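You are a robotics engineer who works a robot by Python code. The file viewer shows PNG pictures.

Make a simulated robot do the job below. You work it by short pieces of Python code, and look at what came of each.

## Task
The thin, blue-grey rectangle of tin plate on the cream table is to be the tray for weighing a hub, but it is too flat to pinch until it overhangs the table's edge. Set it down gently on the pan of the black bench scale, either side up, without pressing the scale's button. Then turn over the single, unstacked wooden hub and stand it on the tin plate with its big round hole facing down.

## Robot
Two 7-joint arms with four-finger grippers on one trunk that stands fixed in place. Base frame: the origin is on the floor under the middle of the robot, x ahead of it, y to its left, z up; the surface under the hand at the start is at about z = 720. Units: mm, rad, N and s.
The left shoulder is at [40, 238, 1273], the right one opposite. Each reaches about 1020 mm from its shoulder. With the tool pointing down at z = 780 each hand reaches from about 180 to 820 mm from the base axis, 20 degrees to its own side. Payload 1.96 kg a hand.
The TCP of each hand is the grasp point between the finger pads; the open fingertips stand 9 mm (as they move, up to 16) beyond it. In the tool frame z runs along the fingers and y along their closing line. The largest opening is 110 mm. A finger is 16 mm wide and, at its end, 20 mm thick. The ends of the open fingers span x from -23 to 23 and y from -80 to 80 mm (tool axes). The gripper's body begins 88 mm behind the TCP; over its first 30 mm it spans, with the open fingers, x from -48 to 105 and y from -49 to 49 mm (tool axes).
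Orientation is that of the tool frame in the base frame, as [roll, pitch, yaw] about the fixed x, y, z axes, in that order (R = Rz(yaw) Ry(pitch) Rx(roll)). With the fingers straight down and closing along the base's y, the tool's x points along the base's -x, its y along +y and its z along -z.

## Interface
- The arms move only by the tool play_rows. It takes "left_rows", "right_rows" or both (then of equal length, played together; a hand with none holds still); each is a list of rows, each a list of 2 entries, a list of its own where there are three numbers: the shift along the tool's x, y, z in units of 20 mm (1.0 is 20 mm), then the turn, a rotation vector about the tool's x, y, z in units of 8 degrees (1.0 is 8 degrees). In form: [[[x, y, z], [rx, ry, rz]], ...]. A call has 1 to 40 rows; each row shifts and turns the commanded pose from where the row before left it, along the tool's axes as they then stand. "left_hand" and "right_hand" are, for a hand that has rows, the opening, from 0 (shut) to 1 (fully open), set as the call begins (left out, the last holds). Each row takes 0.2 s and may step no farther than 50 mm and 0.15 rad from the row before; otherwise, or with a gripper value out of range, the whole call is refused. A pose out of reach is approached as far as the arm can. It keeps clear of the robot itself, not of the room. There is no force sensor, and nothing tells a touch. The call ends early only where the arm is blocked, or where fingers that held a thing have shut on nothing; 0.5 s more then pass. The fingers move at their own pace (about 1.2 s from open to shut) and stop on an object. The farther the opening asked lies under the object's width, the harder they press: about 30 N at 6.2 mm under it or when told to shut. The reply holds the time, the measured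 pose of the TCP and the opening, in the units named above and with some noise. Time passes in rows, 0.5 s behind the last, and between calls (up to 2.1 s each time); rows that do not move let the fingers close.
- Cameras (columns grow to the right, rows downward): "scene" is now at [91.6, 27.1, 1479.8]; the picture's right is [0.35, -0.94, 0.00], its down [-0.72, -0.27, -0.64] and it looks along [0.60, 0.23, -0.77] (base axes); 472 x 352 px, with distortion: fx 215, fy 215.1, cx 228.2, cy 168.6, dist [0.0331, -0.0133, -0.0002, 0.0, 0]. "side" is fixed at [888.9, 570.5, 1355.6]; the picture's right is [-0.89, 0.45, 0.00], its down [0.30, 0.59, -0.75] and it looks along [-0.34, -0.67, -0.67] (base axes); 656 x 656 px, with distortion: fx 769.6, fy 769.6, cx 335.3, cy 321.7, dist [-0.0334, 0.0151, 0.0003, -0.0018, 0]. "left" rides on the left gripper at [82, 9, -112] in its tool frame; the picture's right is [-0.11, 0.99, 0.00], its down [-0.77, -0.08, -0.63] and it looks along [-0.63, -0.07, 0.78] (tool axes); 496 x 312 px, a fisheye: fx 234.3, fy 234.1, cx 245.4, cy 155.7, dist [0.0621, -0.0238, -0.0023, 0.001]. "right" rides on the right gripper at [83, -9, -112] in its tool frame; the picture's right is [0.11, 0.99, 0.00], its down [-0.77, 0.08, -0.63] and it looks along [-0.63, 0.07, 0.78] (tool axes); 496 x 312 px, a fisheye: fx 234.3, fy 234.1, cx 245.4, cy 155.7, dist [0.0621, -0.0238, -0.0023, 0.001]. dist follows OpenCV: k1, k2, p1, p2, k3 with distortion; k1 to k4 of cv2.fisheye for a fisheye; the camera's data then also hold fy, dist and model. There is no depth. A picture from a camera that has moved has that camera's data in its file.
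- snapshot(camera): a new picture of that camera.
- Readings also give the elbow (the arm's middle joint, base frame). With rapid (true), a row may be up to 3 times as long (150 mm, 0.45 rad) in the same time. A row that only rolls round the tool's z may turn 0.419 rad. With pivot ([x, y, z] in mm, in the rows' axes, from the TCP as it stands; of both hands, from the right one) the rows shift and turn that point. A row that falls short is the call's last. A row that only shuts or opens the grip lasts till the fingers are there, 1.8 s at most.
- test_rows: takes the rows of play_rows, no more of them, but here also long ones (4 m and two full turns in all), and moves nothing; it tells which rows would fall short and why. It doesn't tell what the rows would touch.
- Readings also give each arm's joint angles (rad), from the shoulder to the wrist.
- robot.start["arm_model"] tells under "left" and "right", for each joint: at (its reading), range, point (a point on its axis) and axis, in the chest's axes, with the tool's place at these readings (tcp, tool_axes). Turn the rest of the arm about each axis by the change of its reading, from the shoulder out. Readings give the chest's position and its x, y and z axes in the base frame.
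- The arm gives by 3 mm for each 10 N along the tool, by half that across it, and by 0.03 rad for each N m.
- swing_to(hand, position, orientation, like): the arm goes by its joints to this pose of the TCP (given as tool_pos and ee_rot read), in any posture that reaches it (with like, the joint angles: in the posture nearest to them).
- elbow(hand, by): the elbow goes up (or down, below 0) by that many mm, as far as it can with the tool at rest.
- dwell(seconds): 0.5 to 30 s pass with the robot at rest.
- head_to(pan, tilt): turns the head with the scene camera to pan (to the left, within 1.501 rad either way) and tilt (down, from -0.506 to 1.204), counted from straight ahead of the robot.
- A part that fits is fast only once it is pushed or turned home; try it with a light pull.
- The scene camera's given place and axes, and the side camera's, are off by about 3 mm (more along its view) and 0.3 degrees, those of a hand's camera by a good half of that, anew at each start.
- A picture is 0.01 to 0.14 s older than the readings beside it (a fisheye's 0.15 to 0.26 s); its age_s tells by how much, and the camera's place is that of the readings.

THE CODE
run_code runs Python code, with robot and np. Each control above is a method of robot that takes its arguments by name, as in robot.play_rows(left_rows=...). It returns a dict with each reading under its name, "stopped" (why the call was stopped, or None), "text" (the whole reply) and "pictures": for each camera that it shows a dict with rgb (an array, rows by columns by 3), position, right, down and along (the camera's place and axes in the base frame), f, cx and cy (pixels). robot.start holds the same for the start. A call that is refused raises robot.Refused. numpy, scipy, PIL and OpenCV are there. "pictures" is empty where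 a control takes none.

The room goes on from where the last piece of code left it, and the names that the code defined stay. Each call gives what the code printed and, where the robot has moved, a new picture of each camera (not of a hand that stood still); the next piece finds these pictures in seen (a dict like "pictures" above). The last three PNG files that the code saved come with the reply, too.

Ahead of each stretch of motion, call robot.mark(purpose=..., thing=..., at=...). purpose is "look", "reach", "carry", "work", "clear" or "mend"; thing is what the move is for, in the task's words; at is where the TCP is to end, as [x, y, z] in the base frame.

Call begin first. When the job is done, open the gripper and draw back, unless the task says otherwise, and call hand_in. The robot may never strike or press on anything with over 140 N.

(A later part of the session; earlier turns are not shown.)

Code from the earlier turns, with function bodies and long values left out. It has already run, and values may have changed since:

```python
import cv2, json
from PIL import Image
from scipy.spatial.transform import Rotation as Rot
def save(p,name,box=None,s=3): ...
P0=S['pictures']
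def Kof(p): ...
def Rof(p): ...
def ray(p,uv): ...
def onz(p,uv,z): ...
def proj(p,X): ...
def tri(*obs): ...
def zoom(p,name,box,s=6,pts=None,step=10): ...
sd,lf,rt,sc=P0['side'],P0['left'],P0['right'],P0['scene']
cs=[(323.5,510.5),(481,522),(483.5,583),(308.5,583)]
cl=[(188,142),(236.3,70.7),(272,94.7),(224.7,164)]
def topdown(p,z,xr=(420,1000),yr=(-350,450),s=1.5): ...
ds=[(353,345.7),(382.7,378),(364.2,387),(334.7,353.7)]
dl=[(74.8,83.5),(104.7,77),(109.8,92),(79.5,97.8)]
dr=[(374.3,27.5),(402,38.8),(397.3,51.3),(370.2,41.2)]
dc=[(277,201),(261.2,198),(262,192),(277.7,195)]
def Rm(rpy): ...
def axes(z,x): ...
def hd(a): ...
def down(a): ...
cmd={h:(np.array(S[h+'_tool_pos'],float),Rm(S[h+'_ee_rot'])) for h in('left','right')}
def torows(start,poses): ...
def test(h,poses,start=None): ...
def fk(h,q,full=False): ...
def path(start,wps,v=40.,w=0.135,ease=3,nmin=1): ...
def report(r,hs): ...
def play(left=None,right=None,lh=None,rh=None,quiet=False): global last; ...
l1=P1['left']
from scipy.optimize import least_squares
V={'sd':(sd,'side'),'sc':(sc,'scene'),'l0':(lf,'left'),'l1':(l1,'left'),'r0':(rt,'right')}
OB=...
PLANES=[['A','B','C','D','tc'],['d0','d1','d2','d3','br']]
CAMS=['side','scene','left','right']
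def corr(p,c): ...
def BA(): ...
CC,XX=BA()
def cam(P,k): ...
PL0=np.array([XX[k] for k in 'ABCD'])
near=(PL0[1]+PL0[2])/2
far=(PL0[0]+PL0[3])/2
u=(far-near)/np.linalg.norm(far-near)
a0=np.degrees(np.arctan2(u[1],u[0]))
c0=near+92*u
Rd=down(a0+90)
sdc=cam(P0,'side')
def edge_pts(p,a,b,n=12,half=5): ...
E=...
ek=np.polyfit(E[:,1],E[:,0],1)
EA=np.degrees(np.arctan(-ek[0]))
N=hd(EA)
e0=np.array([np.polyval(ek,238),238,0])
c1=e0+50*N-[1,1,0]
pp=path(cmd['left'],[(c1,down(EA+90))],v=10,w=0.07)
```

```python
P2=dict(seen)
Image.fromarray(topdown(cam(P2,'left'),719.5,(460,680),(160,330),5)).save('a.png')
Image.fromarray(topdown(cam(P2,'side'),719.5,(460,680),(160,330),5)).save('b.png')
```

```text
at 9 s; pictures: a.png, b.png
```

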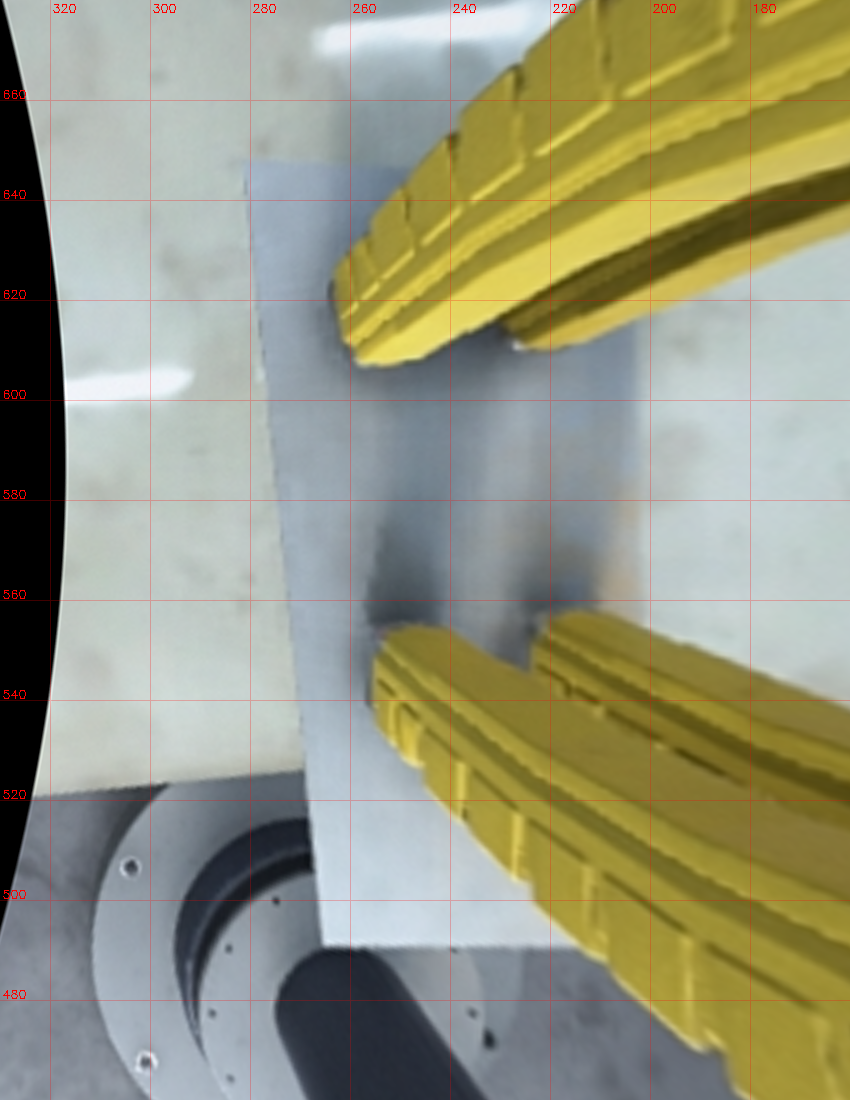

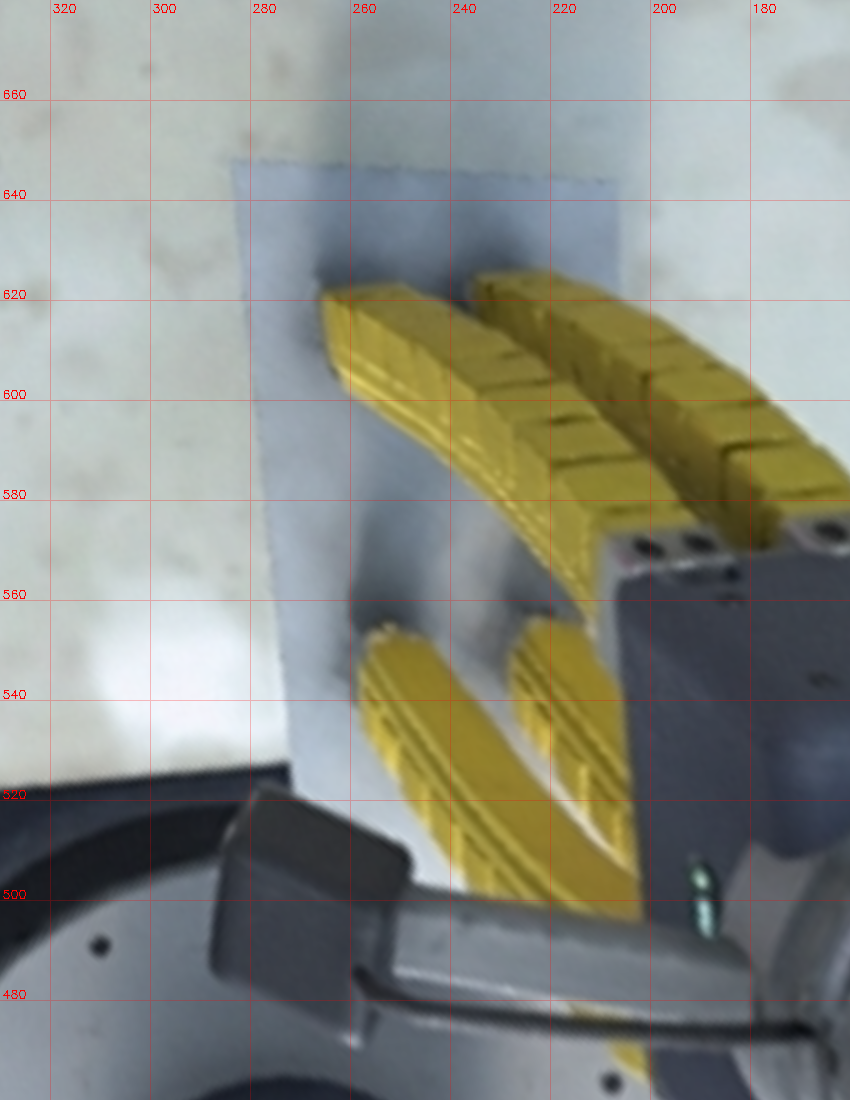

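```python
def hor(a,pitch=0): return axes(hd(a)*np.cos(np.radians(pitch))+np.array([0,0,-np.sin(np.radians(pitch))]),hd(a+90))
p0=cmd['left'][0].copy()
pre=np.array([452,231,720.5])
first=[(p0-3*N,down(EA+90)),(p0-2*N+[0,0,4],down(EA+90))]
pp=first+path(first[-1],[(p0-6*N+[0,0,30],hor(EA,85)),([520,237,785],hor(EA,50)),([458,232,768],hor(EA,16)),(pre,hor(EA,0))],v=30,w=0.14)
print(len(pp),test('left',pp)['text'])
tipc=np.array([[x,y,z] for x in(-23,23) for y,z in((-45,16),(-25,16),(-52,-30),(-52,-88),(25,16),(45,16))])
for p,R in pp:
    W=p+tipc@R.T;m=W[:,0]>478
    print(p.round(0),(W[m,2].min()-720).round(0) if m.any() else None,end='; ')
```

```text
16 every row is in reach
[576. 241. 733.] -3.0; [577. 241. 737.] 1.0; [576. 241. 747.] 9.0; [573. 241. 764.] 23.0; [565. 240. 772.] 26.0; [553. 240. 778.] 28.0; [540. 239. 783.] 27.0; [526. 237. 785.] 25.0; [513. 236. 785.] 22.0; [496. 235. 783.] 18.0; [479. 234. 779.] 30.0; [465. 233. 774.] 71.0; [458. 232. 767.] 67.0; [454. 231. 749.] None; [452. 231. 730.] None; [452. 231. 720.] None;
at 9 s; pictures: scene, side
```

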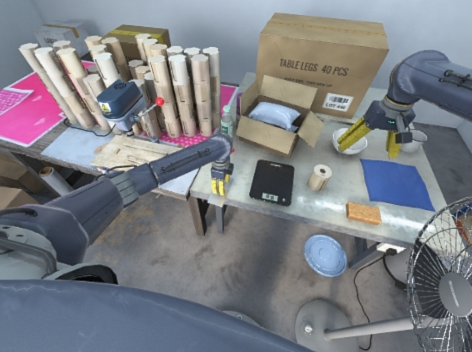

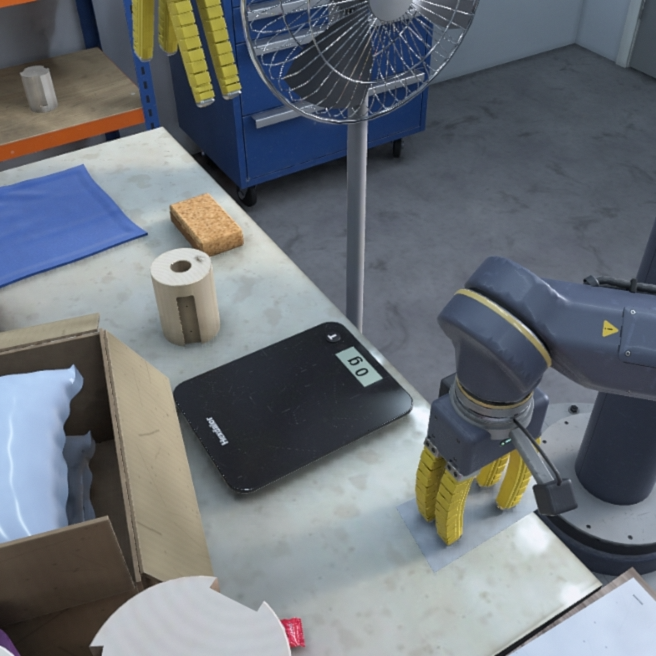

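```python
robot.mark(purpose='reach',thing='tin plate',at=[500,235,720.5])
pp=first+path(first[-1],[(p0-6*N+[0,0,30],hor(EA,85)),([520,237,787],hor(EA,50)),([458,232,768],hor(EA,16)),([453,231,732],hor(EA,3)),([466,232,720.5],hor(EA,0))],v=28,w=0.13)
r=play(left=pp)
```

```text
left [465.6 230.4 721.1] err [-0.4 -1.6  0.6] rot err deg [-0.16 -0.18  0.02] w 49.5 q [0.042, 0.586, -1.089, 1.641, -1.061, -1.365, 0.855] elb [72.0, 456.1, 888.2]
at 12 s; pictures: scene, left, side
```

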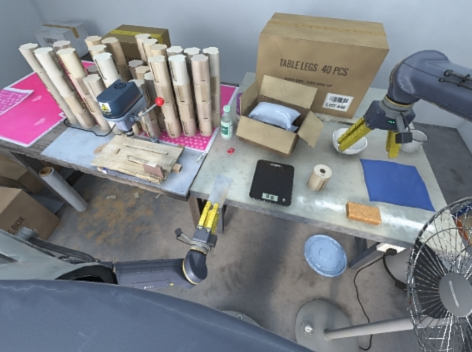

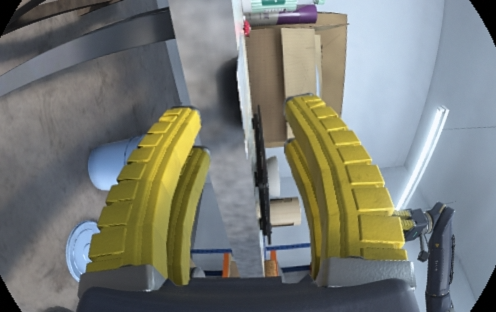

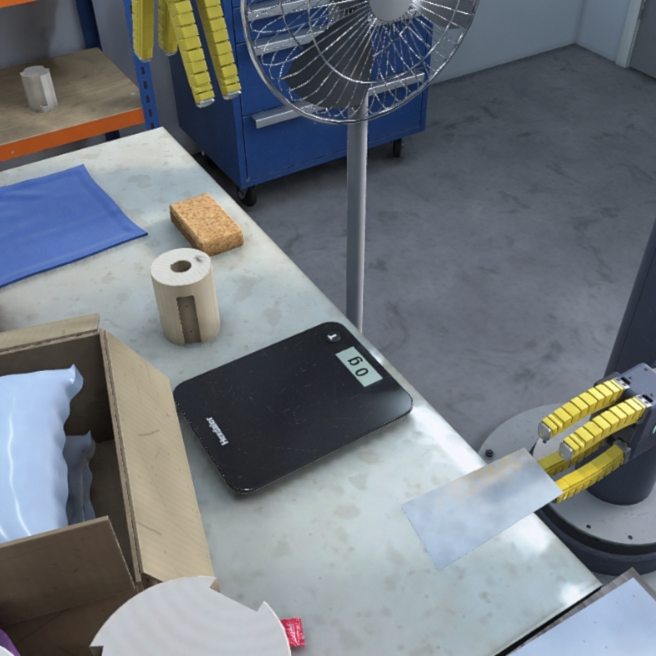

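```python
P3=dict(seen)
zoom(P3['side'],'a.png',(390,360,656,590),5)
zoom(P3['left'],'b.png',(180,60,310,180),8)
zoom(P3['left'],'c.png',(220,170,320,280),8)
```

```text
at 12 s; pictures: a.png, b.png, c.png
```

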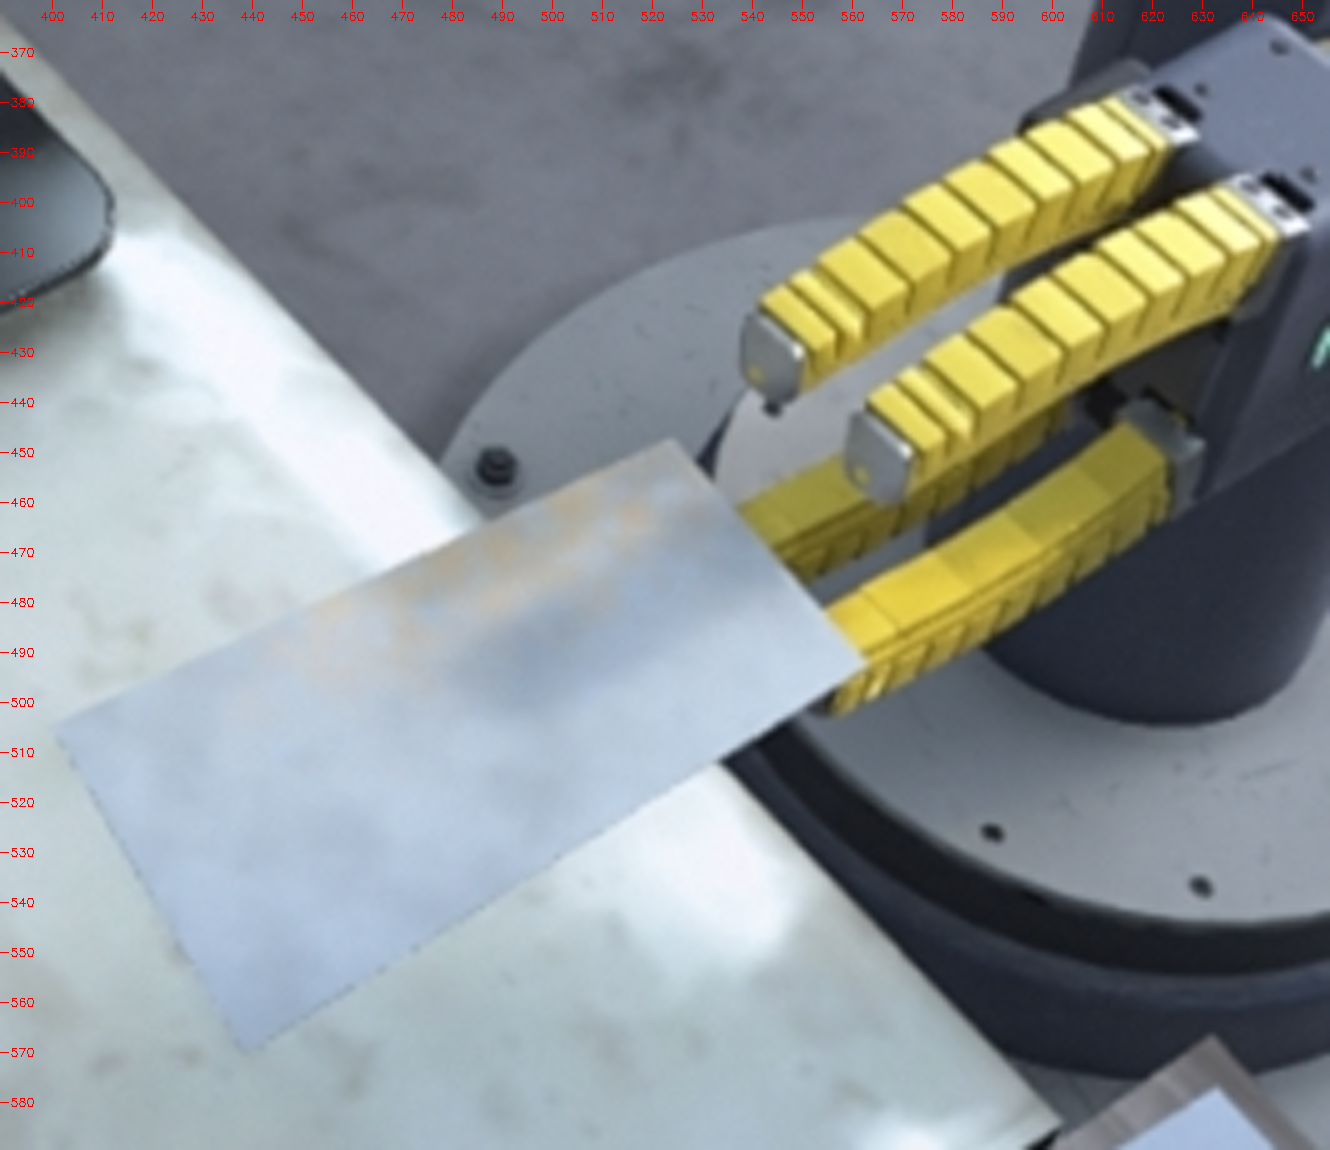

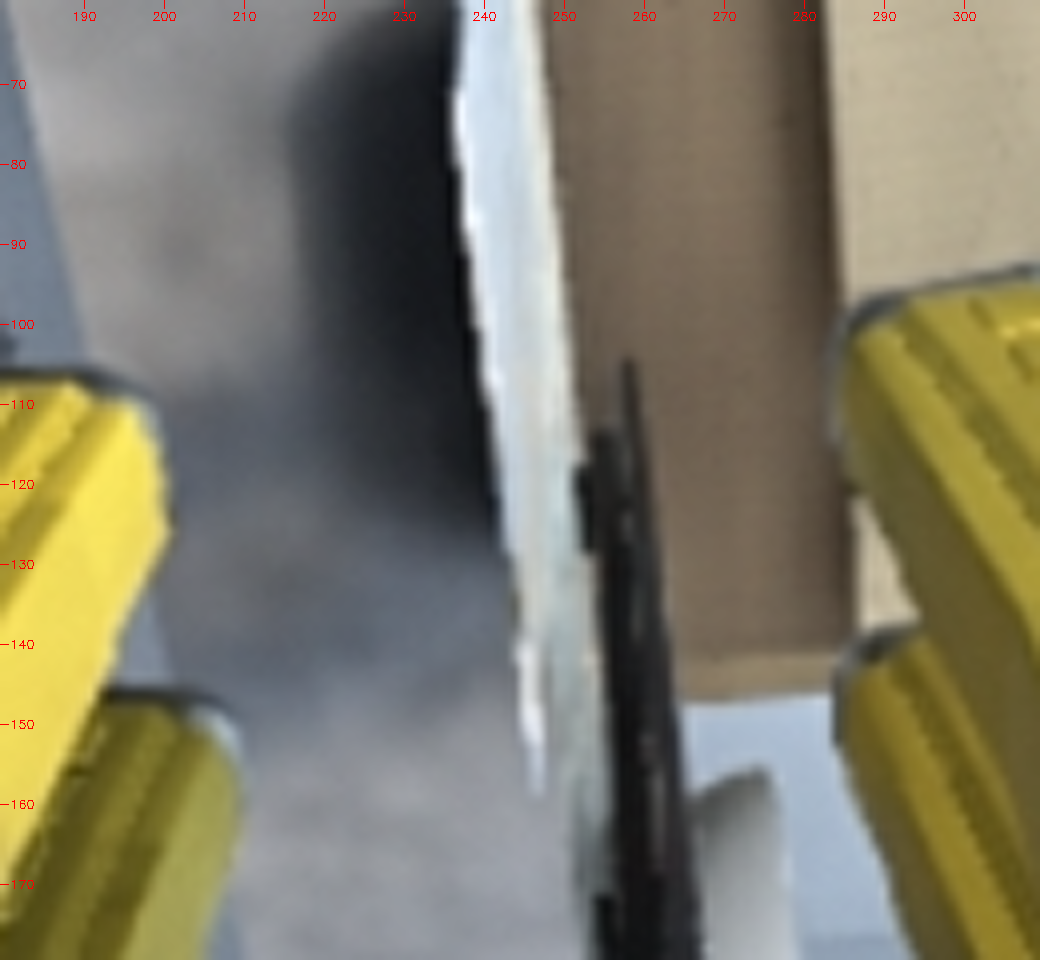

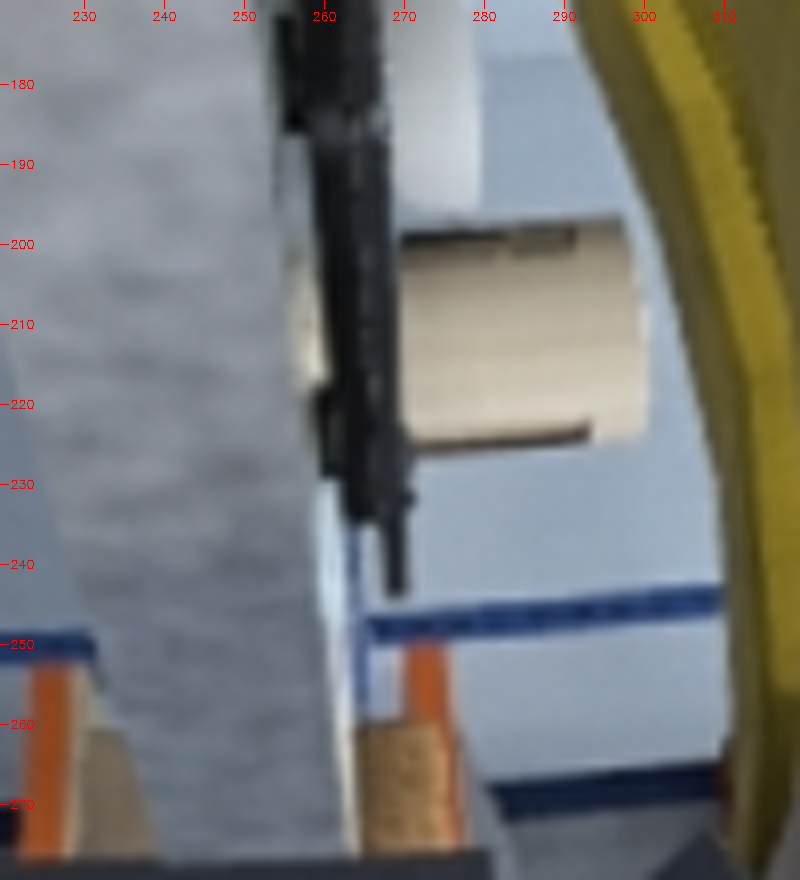

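```python
V['l3']=(P3['left'],'left')
OB['B3']=dict(sd=(523.7,446.7),l3=(246.2,159.5))
OB['C3']=dict(sd=(563.5,492),l3=(242.6,128))
for cand in [(236.5,71),(242.6,128),(240.7,108)]: print(cand,tri((cam(P3,'side'),(563.5,492)),(cam(P3,'left'),cand)))
print(tri((cam(P3,'side'),(523.7,446.7)),(cam(P3,'left'),(246.2,159.5))))
```

```text
(236.5, 71) (array([487.1, 268.5, 720.5]), [0.0, 0.0])
(242.6, 128) (array([472.4, 250.4, 713.2]), [14.3, 14.3])
(240.7, 108) (array([478.2, 256.4, 715.9]), [9.5, 9.5])
(array([487.2, 204.1, 720. ]), [0.1, 0.1])
at 12 s; pictures: none, as the robot has not moved
```

```python
OB['C3']['l3']=(236.5,71);PLANES[0]+=['B3','C3']
CC,XX=BA()
g=np.array([500.5,238.3,720.2]);Rh=hor(EA)
r=play(left=path(cmd['left'],[(g,Rh)],v=14,ease=2),lh=24)
r=play(left=[(g,Rh)],lh=0)
```

```text
sd {'A': 0.1, 'B': 0.1, 'C': 0.1, 'D': 0.0, 'd0': 0.1, 'd1': 0.2, 'd2': 0.1, 'd3': 0.2, 'tc': 0.3, 'pc': 0.2, 'st': 0.2, 'nc': 0.4, 'br': 0.1, 'hub': 0.0, 'B3': 0.0, 'C3': 0.1}
sc {'A': 0.8, 'B': 0.8, 'C': 0.3, 'd0': 0.4, 'd1': 0.8, 'd2': 0.5, 'd3': 0.6, 'tc': 0.4, 'pc': 0.4, 'st': 0.2, 'br': 0.3, 'hub': 0.2}
l0 {'A': 0.5, 'B': 0.3, 'C': 0.2, 'D': 0.2, 'd0': 0.4, 'd1': 0.1, 'd2': 0.2, 'd3': 0.5, 'tc': 0.2, 'pc': 0.3, 'st': 0.3, 'nc': 0.2, 'hub': 0.2}
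l1 {'C': 0.1, 'D': 0.2, 'd0': 0.5, 'd1': 0.1, 'd2': 0.3, 'd3': 0.3, 'tc': 0.1, 'pc': 0.2, 'st': 0.4, 'nc': 0.5, 'br': 0.1}
r0 {'A': 0.5, 'B': 0.5, 'C': 0.5, 'D': 0.8, 'd0': 0.4, 'd1': 0.3, 'd2': 0.1, 'd3': 0.1, 'tc': 0.6, 'pc': 0.1, 'st': 0.1, 'hub': 0.1}
l3 {'B3': 0.1, 'C3': 0.1}
cost 29.07485807898412
side [-1.151  0.678  0.881 -0.24  -0.264  0.051]
scene [ 0.799 -1.607 -2.467  0.157  0.151  0.098]
left [ 0.465  1.692  0.983 -0.108  0.156 -0.072]
right [-0.07  -0.222 -1.785  0.035 -0.089  0.06 ]
l0 [ 0.067 -0.086  0.152  0.001  0.027  0.024]
l1 [-0.032  0.056 -0.16  -0.01   0.001 -0.03 ]
r0 [-0.003 -0.011 -0.032  0.007 -0.018  0.012]
l3 [-0.012  0.114  0.025 -0.012  0.004 -0.008]
A [707.5 178.3 719.9] [0.6 0.6 0.7]
B [579.1 259.  720.3] [0.5 0.6 0.7]
C [613.5 312.8 720.2] [0.5 0.6 0.7]
D [753.3 241.2 720. ] [0.6 0.6 0.7]
d0 [583.    2.5 737.3] [0.7 0.8 0.8]
d1 [577.7  63.7 737.2] [0.6 0.7 0.8]
d2 [602.8  66.4 737.3] [0.6 0.7 0.8]
d3 [608.3   5.1 737.5] [0.7 0.8 0.8]
tc [518.3 362.2 719.7] [0.6 0.6 0.7]
pc [489.2 369.6 720.1] [0.7 0.7 0.8]
st [501.  388.2 720. ] [0.7 0.7 0.8]
nc [481.8 361.  718.6] [0.7 0.6 0.9]
br [768.5  51.6 737.2] [0.7 1.  0.9]
hub [ 735.5 -133.8  813.8] [0.9 1.1 1.1]
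B3 [486.4 203.3 719.9] [0.7 0.6 0.6]
C3 [486.3 267.9 720.3] [0.7 0.6 0.6]
left [501.3 239.3 717.9] err [ 0.8  1.  -2.3] rot err deg [-0.16 -0.18  0.13] w 25.1 q [0.098, 0.576, -1.075, 1.585, -1.051, -1.307, 0.857] elb [94.7, 452.2, 888.8]
left [501.2 239.2 718.3] err [ 0.7  0.9 -1.9] rot err deg [-0.1  -0.17  0.13] w 0.0 q [0.098, 0.578, -1.075, 1.587, -1.051, -1.309, 0.855] elb [94.7, 452.2, 888.8]
at 15 s; pictures: scene, left, side
```

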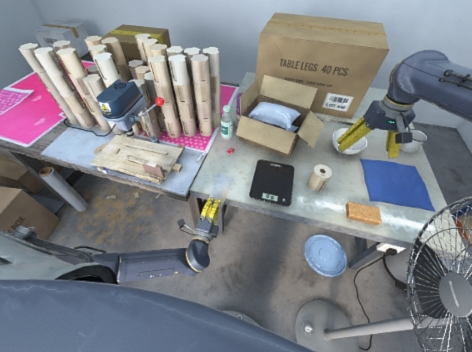

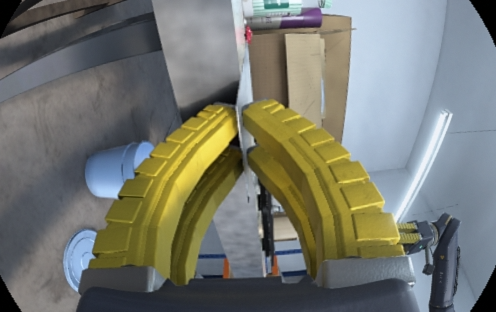

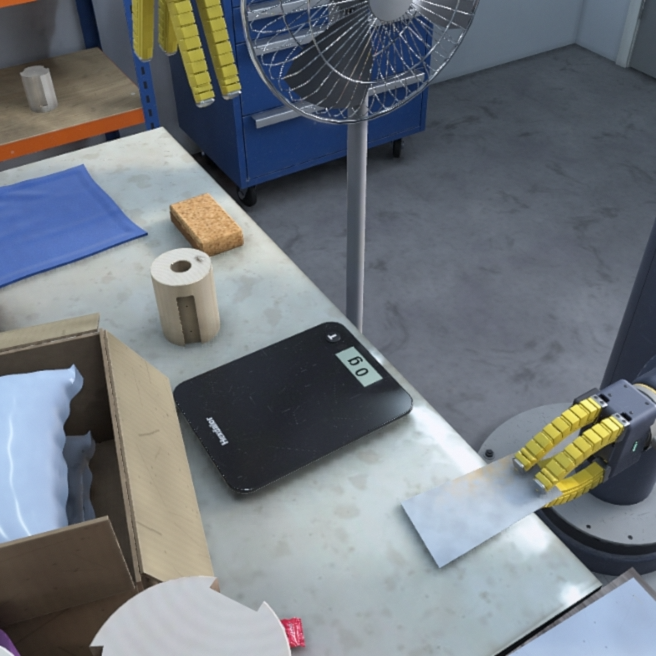

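```python
P4=dict(seen);print(r['text'])
zoom(P4['side'],'a.png',(390,360,656,590),5)
zoom(P4['left'],'b.png',(180,60,310,200),8)
Image.fromarray(topdown(cam(P4,'side'),737.3,(500,850),(-200,200),3)).save('c.png')
```

```text
clock: 14.6
left_tool_pos: [501.2, 239.2, 718.3]
left_ee_rot: [1.568, 0.002, 1.666]
left_width: 0.0
left_joint angles: [0.098, 0.578, -1.075, 1.587, -1.051, -1.309, 0.855]
left_elbow: [94.7, 452.2, 888.8]
right_tool_pos: [682.2, -196.0, 1012.1]
right_ee_rot: [3.141, -0.001, -2.996]
right_width: 109.8
right_joint angles: [1.524, 0.541, -1.578, 1.412, 2.126, -1.859, 1.316]
right_elbow: [436.7, -438.6, 1254.5]
left joints allow a turn about the tool's z of: [5.061, -2.269]
chest position: [-0.3, -0.5, 1272.6]
chest axes: [[1.0, 0.0, 0.0], [0.0, 1.0, 0.0], [0.0, 0.0, 1.0]]
head pan, tilt: [0.361, 0.881]
at 15 s; pictures: a.png, b.png, c.png
```

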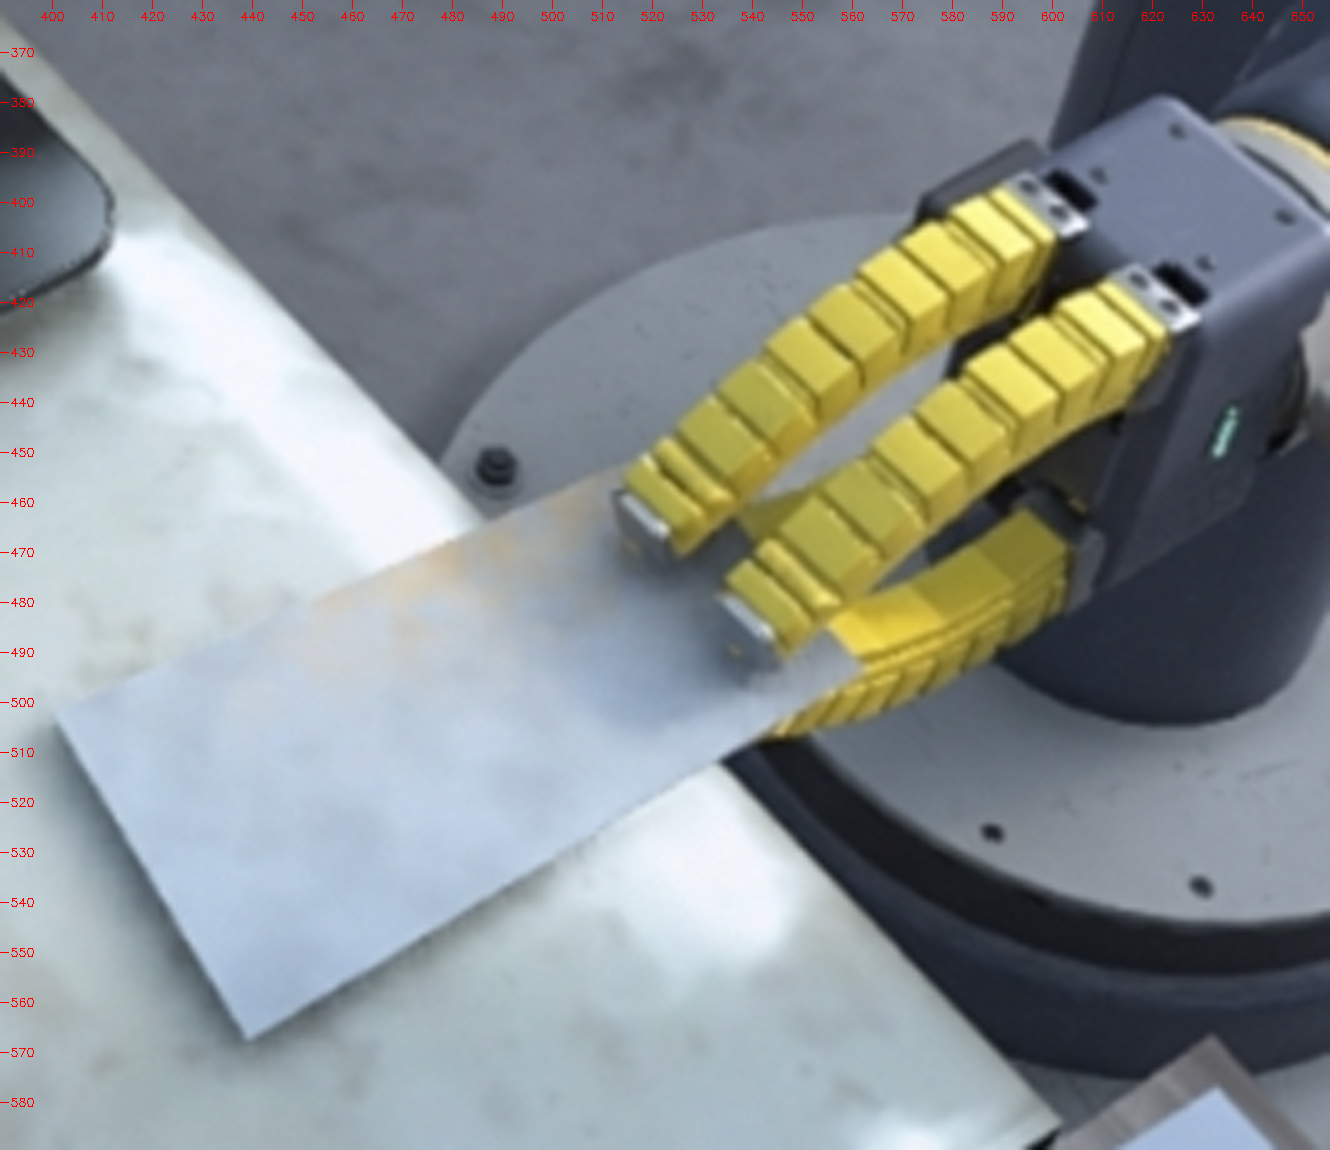

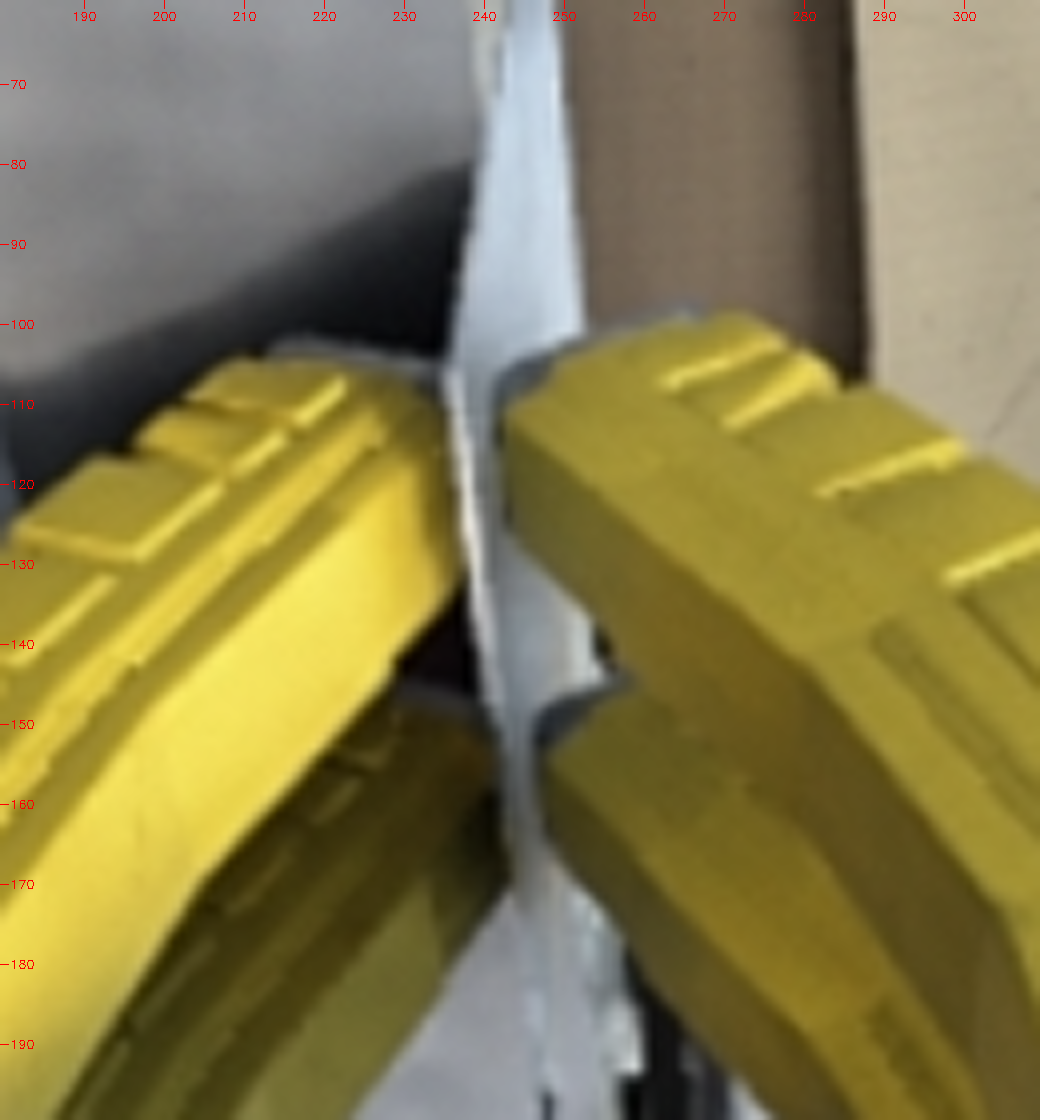

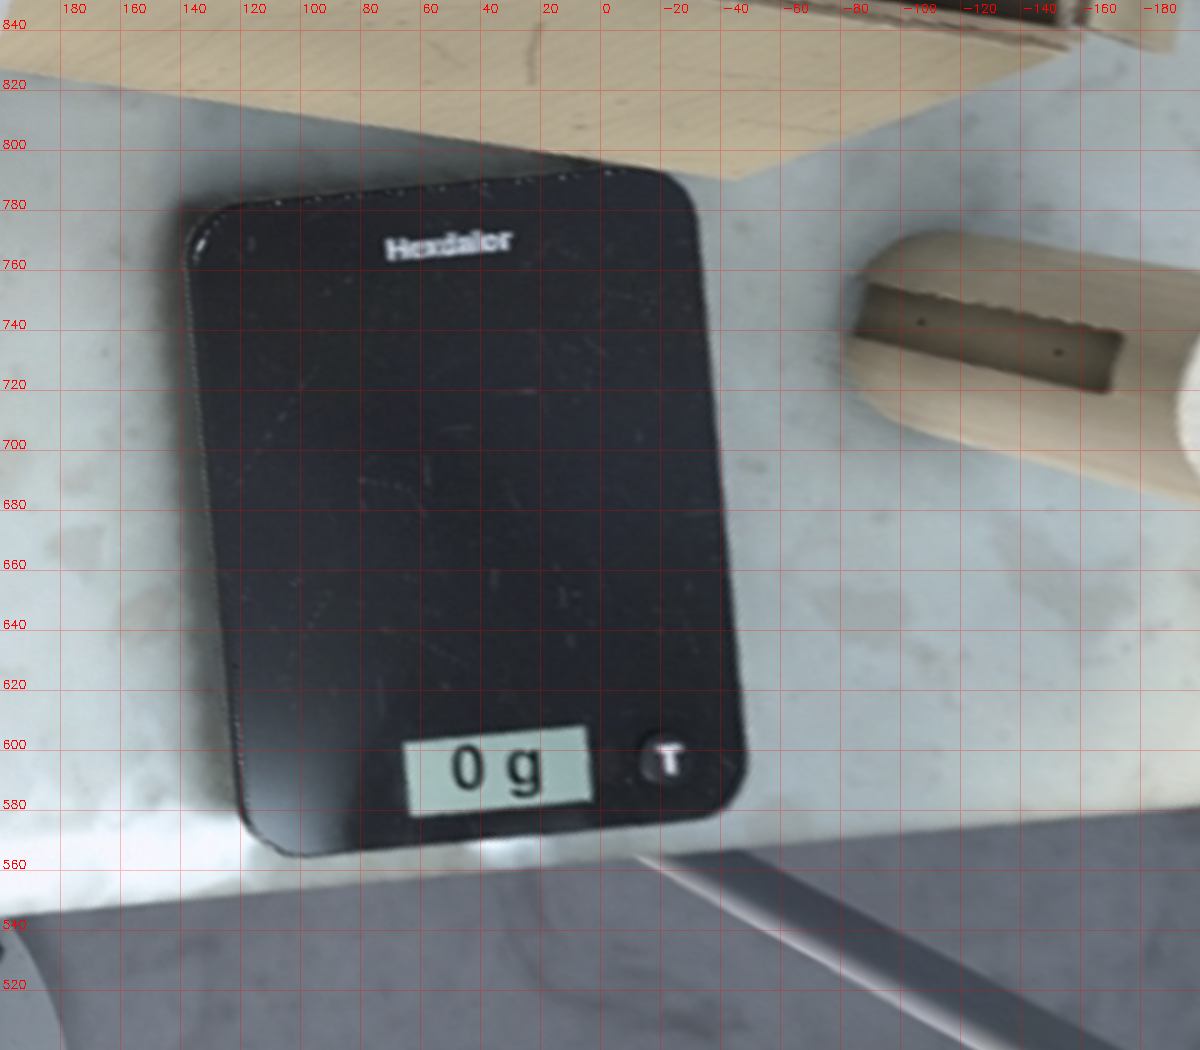

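```python
robot.mark(purpose='carry',thing='tin plate',at=[529,45,738])
pp=path(cmd['left'],[([500.5,237,742],Rh),([505,205,772],Rh)],v=18)
print(test('left',pp+[([526,45,772],Rh),([529,45,737],Rh),([480,40,737],Rh)])['text'])
r=play(left=pp)
```

```text
every row is in reach
left [504.7 205.3 771.8] err [-0.3  0.3 -0.2] rot err deg [-0.03 -0.28  0.19] w 0.0 q [0.11, 0.572, -1.068, 1.754, -0.949, -1.34, 0.67] elb [99.6, 453.0, 888.9]
at 16 s; pictures: scene, left, side
```

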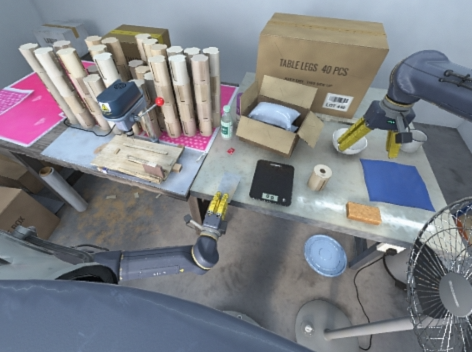

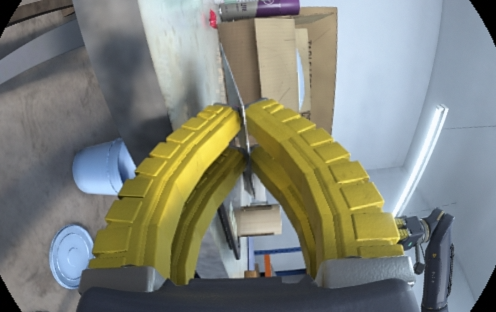

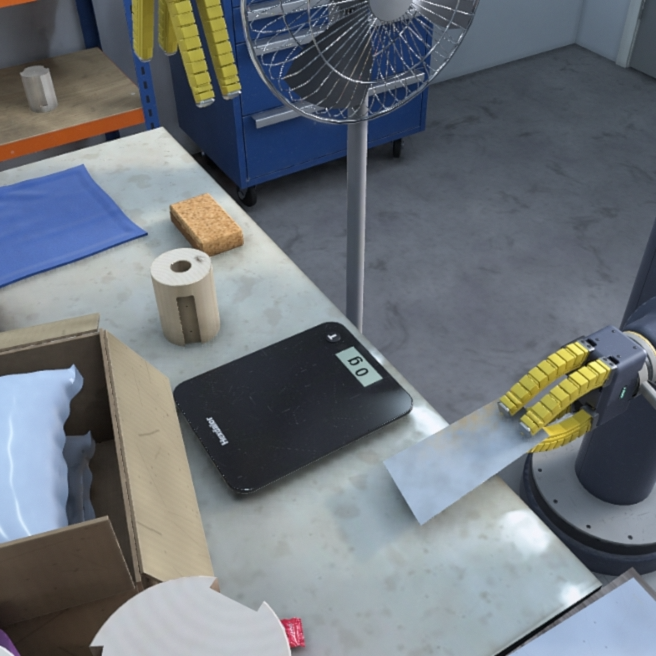

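```python
P5=dict(seen)
zoom(P5['side'],'a.png',(370,330,640,540),5)
zoom(P5['left'],'b.png',(180,30,310,200),6)
print(tri((cam(P5,'side'),(421,524)),(cam(P5,'left'),(220.5,42))))
```

```text
(array([644. , 250.6, 751.6]), [0.4, 0.4])
at 16 s; pictures: a.png, b.png
```

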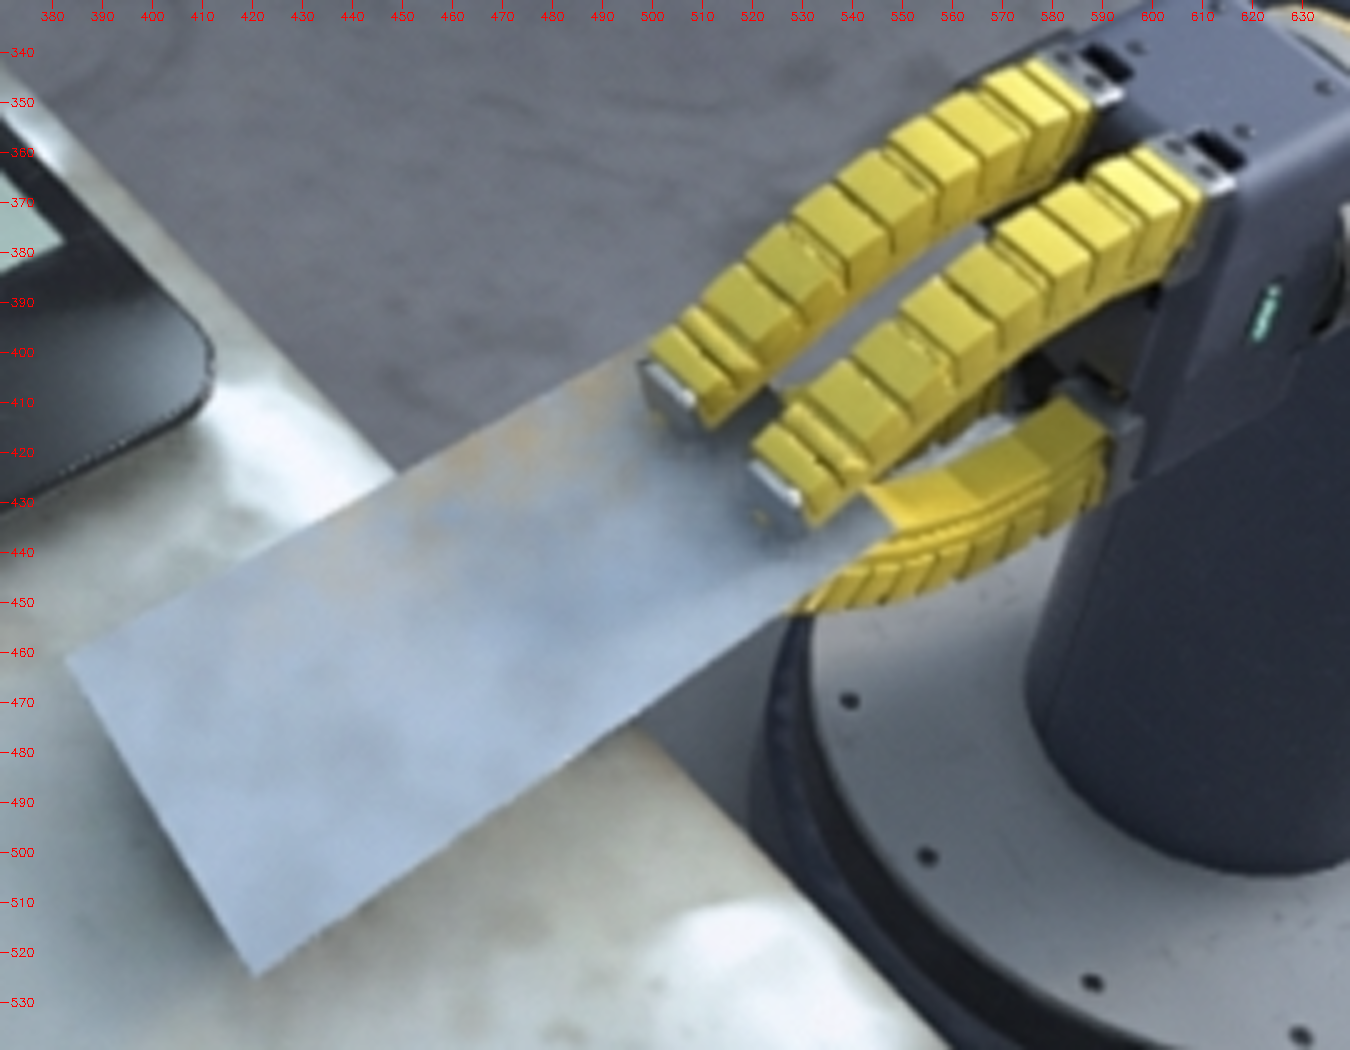

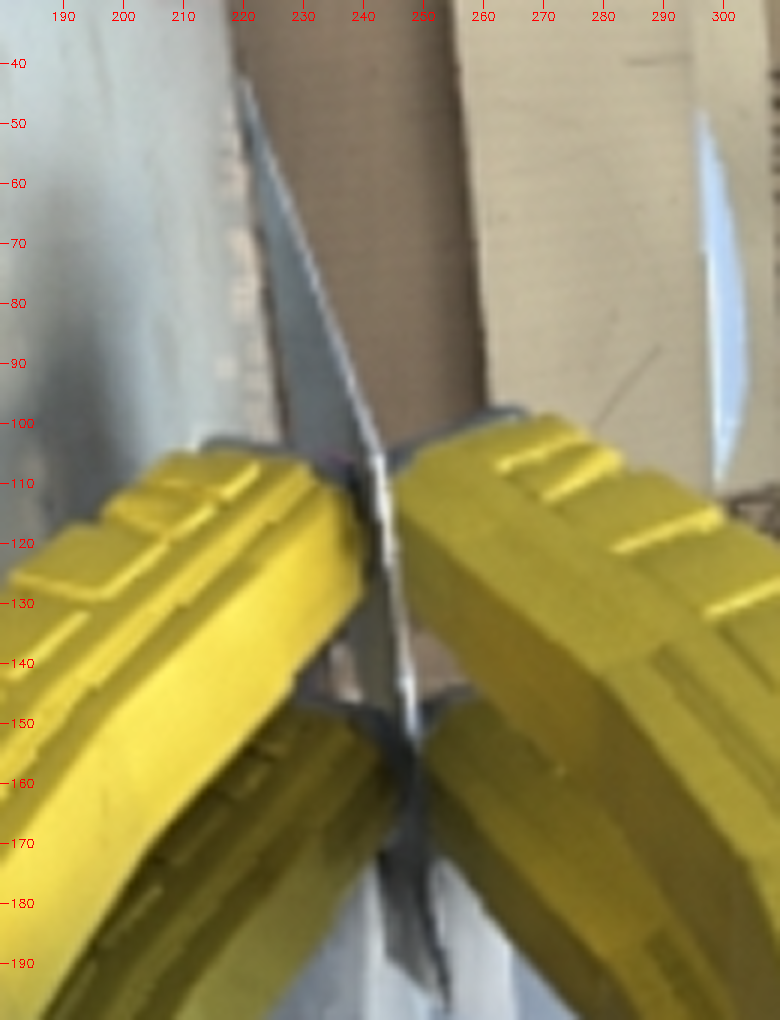

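```python
X,e=tri((cam(P5,'side'),(529.5,430)),(cam(P5,'left'),(266,97.5)));print('tip in tool',Rm(r['left_ee_rot']).T@(X-np.array(r['left_tool_pos'])),e)
pp=path(cmd['left'],[([510,175,790],Rh),([524,75,790],Rh),([528,46,768],Rh)],v=24)
pp+=[(np.array([528,46,z]),Rh) for z in (763,759,755,751,747,744,742,741)]
r=play(left=pp)
```

```text
tip in tool [22.725 16.374 10.109] [0.0, 0.0]
left [529.2  46.1 740.4] err [ 1.2  0.1 -0.6] rot err deg [ 0.03 -0.33  0.25] w 0.0 q [0.188, 0.222, -1.129, 1.463, -1.009, -1.386, 0.637] elb [136.8, 304.6, 844.6]
at 20 s; pictures: scene, left, side
```

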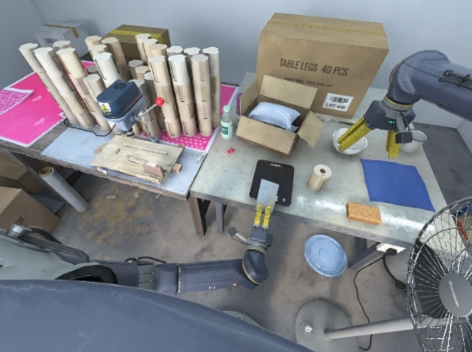

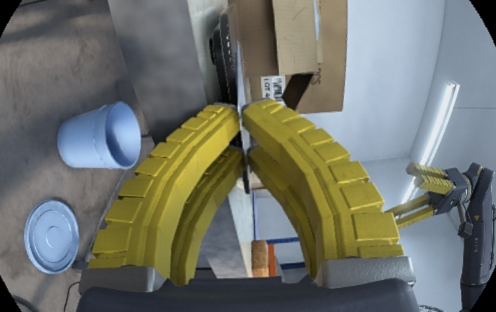

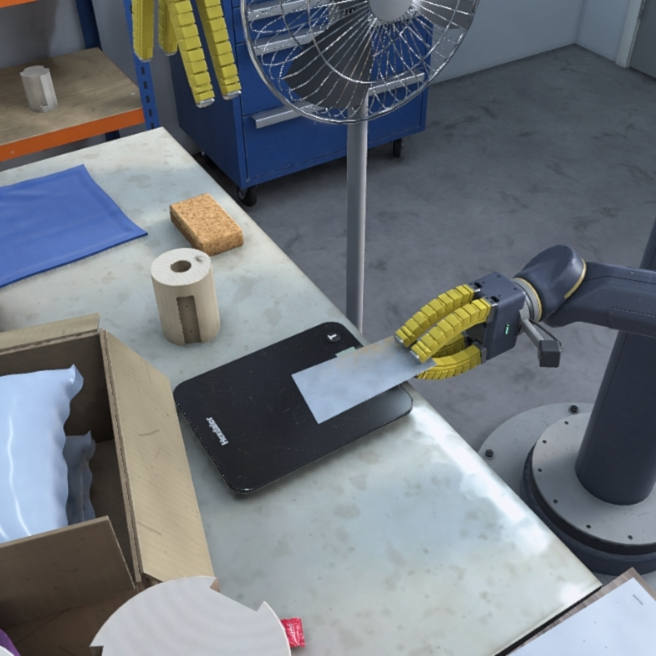

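```python
P6=dict(seen)
Image.fromarray(topdown(cam(P6,'side'),738,(480,820),(-100,180),3)).save('a.png')
zoom(P6['left'],'b.png',(180,0,310,200),6)
```

```text
at 20 s; pictures: a.png, b.png
```

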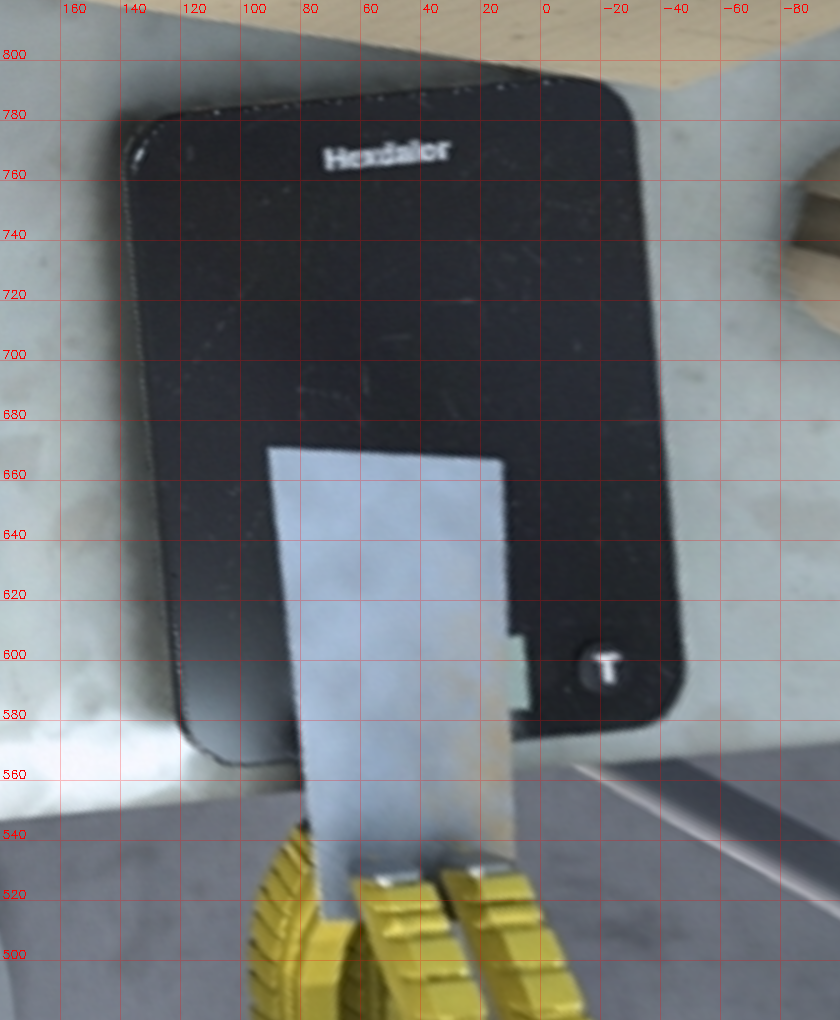

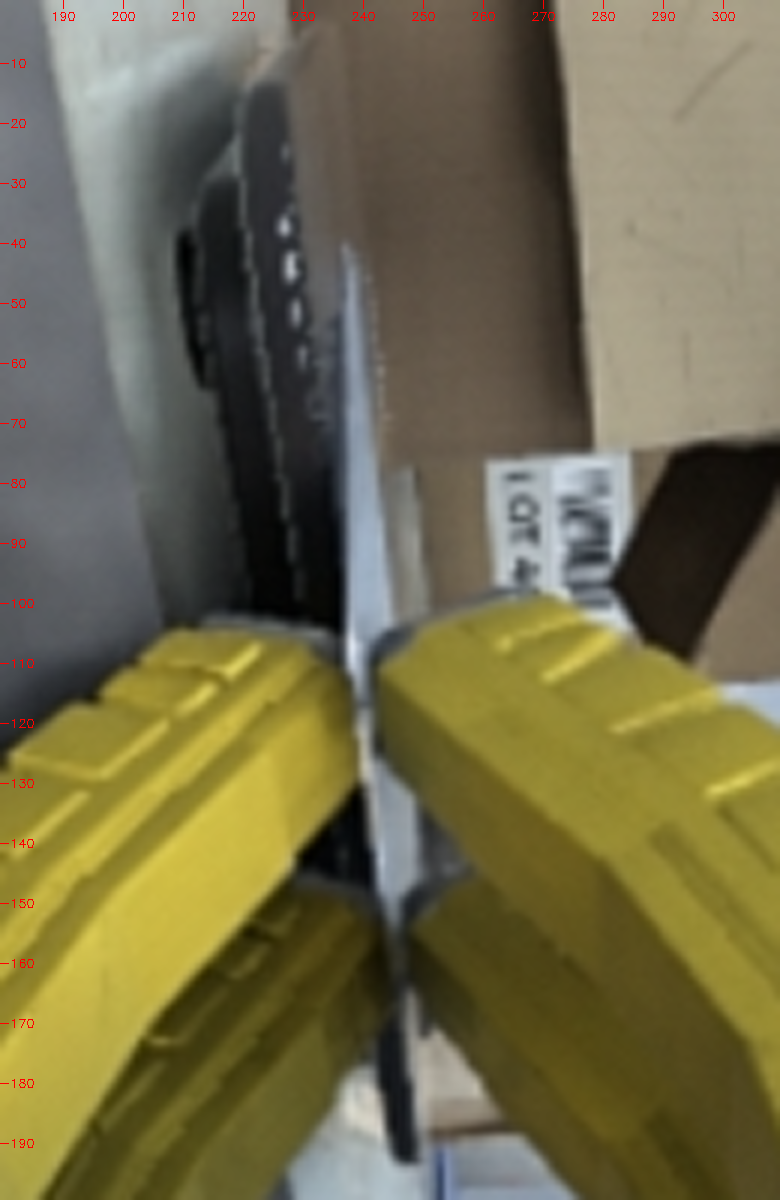

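```python
r=play(left=[(np.array([528,46,739.7]),Rh),(np.array([528,46,738.6]),Rh)])
print('fan hub',tri((cam(P0,'side'),(397,2)),(cam(P0,'scene'),(458,294))))
```

```text
left [528.7  46.3 738.9] err [0.7 0.3 0.3] rot err deg [ 0.03 -0.33  0.25] w 0.0 q [0.187, 0.22, -1.131, 1.456, -1.012, -1.386, 0.642] elb [134.6, 305.2, 847.0]
fan hub (array([ 329.4, -367. ,  980.7]), [9.7, 9.7])
at 21 s; pictures: scene, side
```

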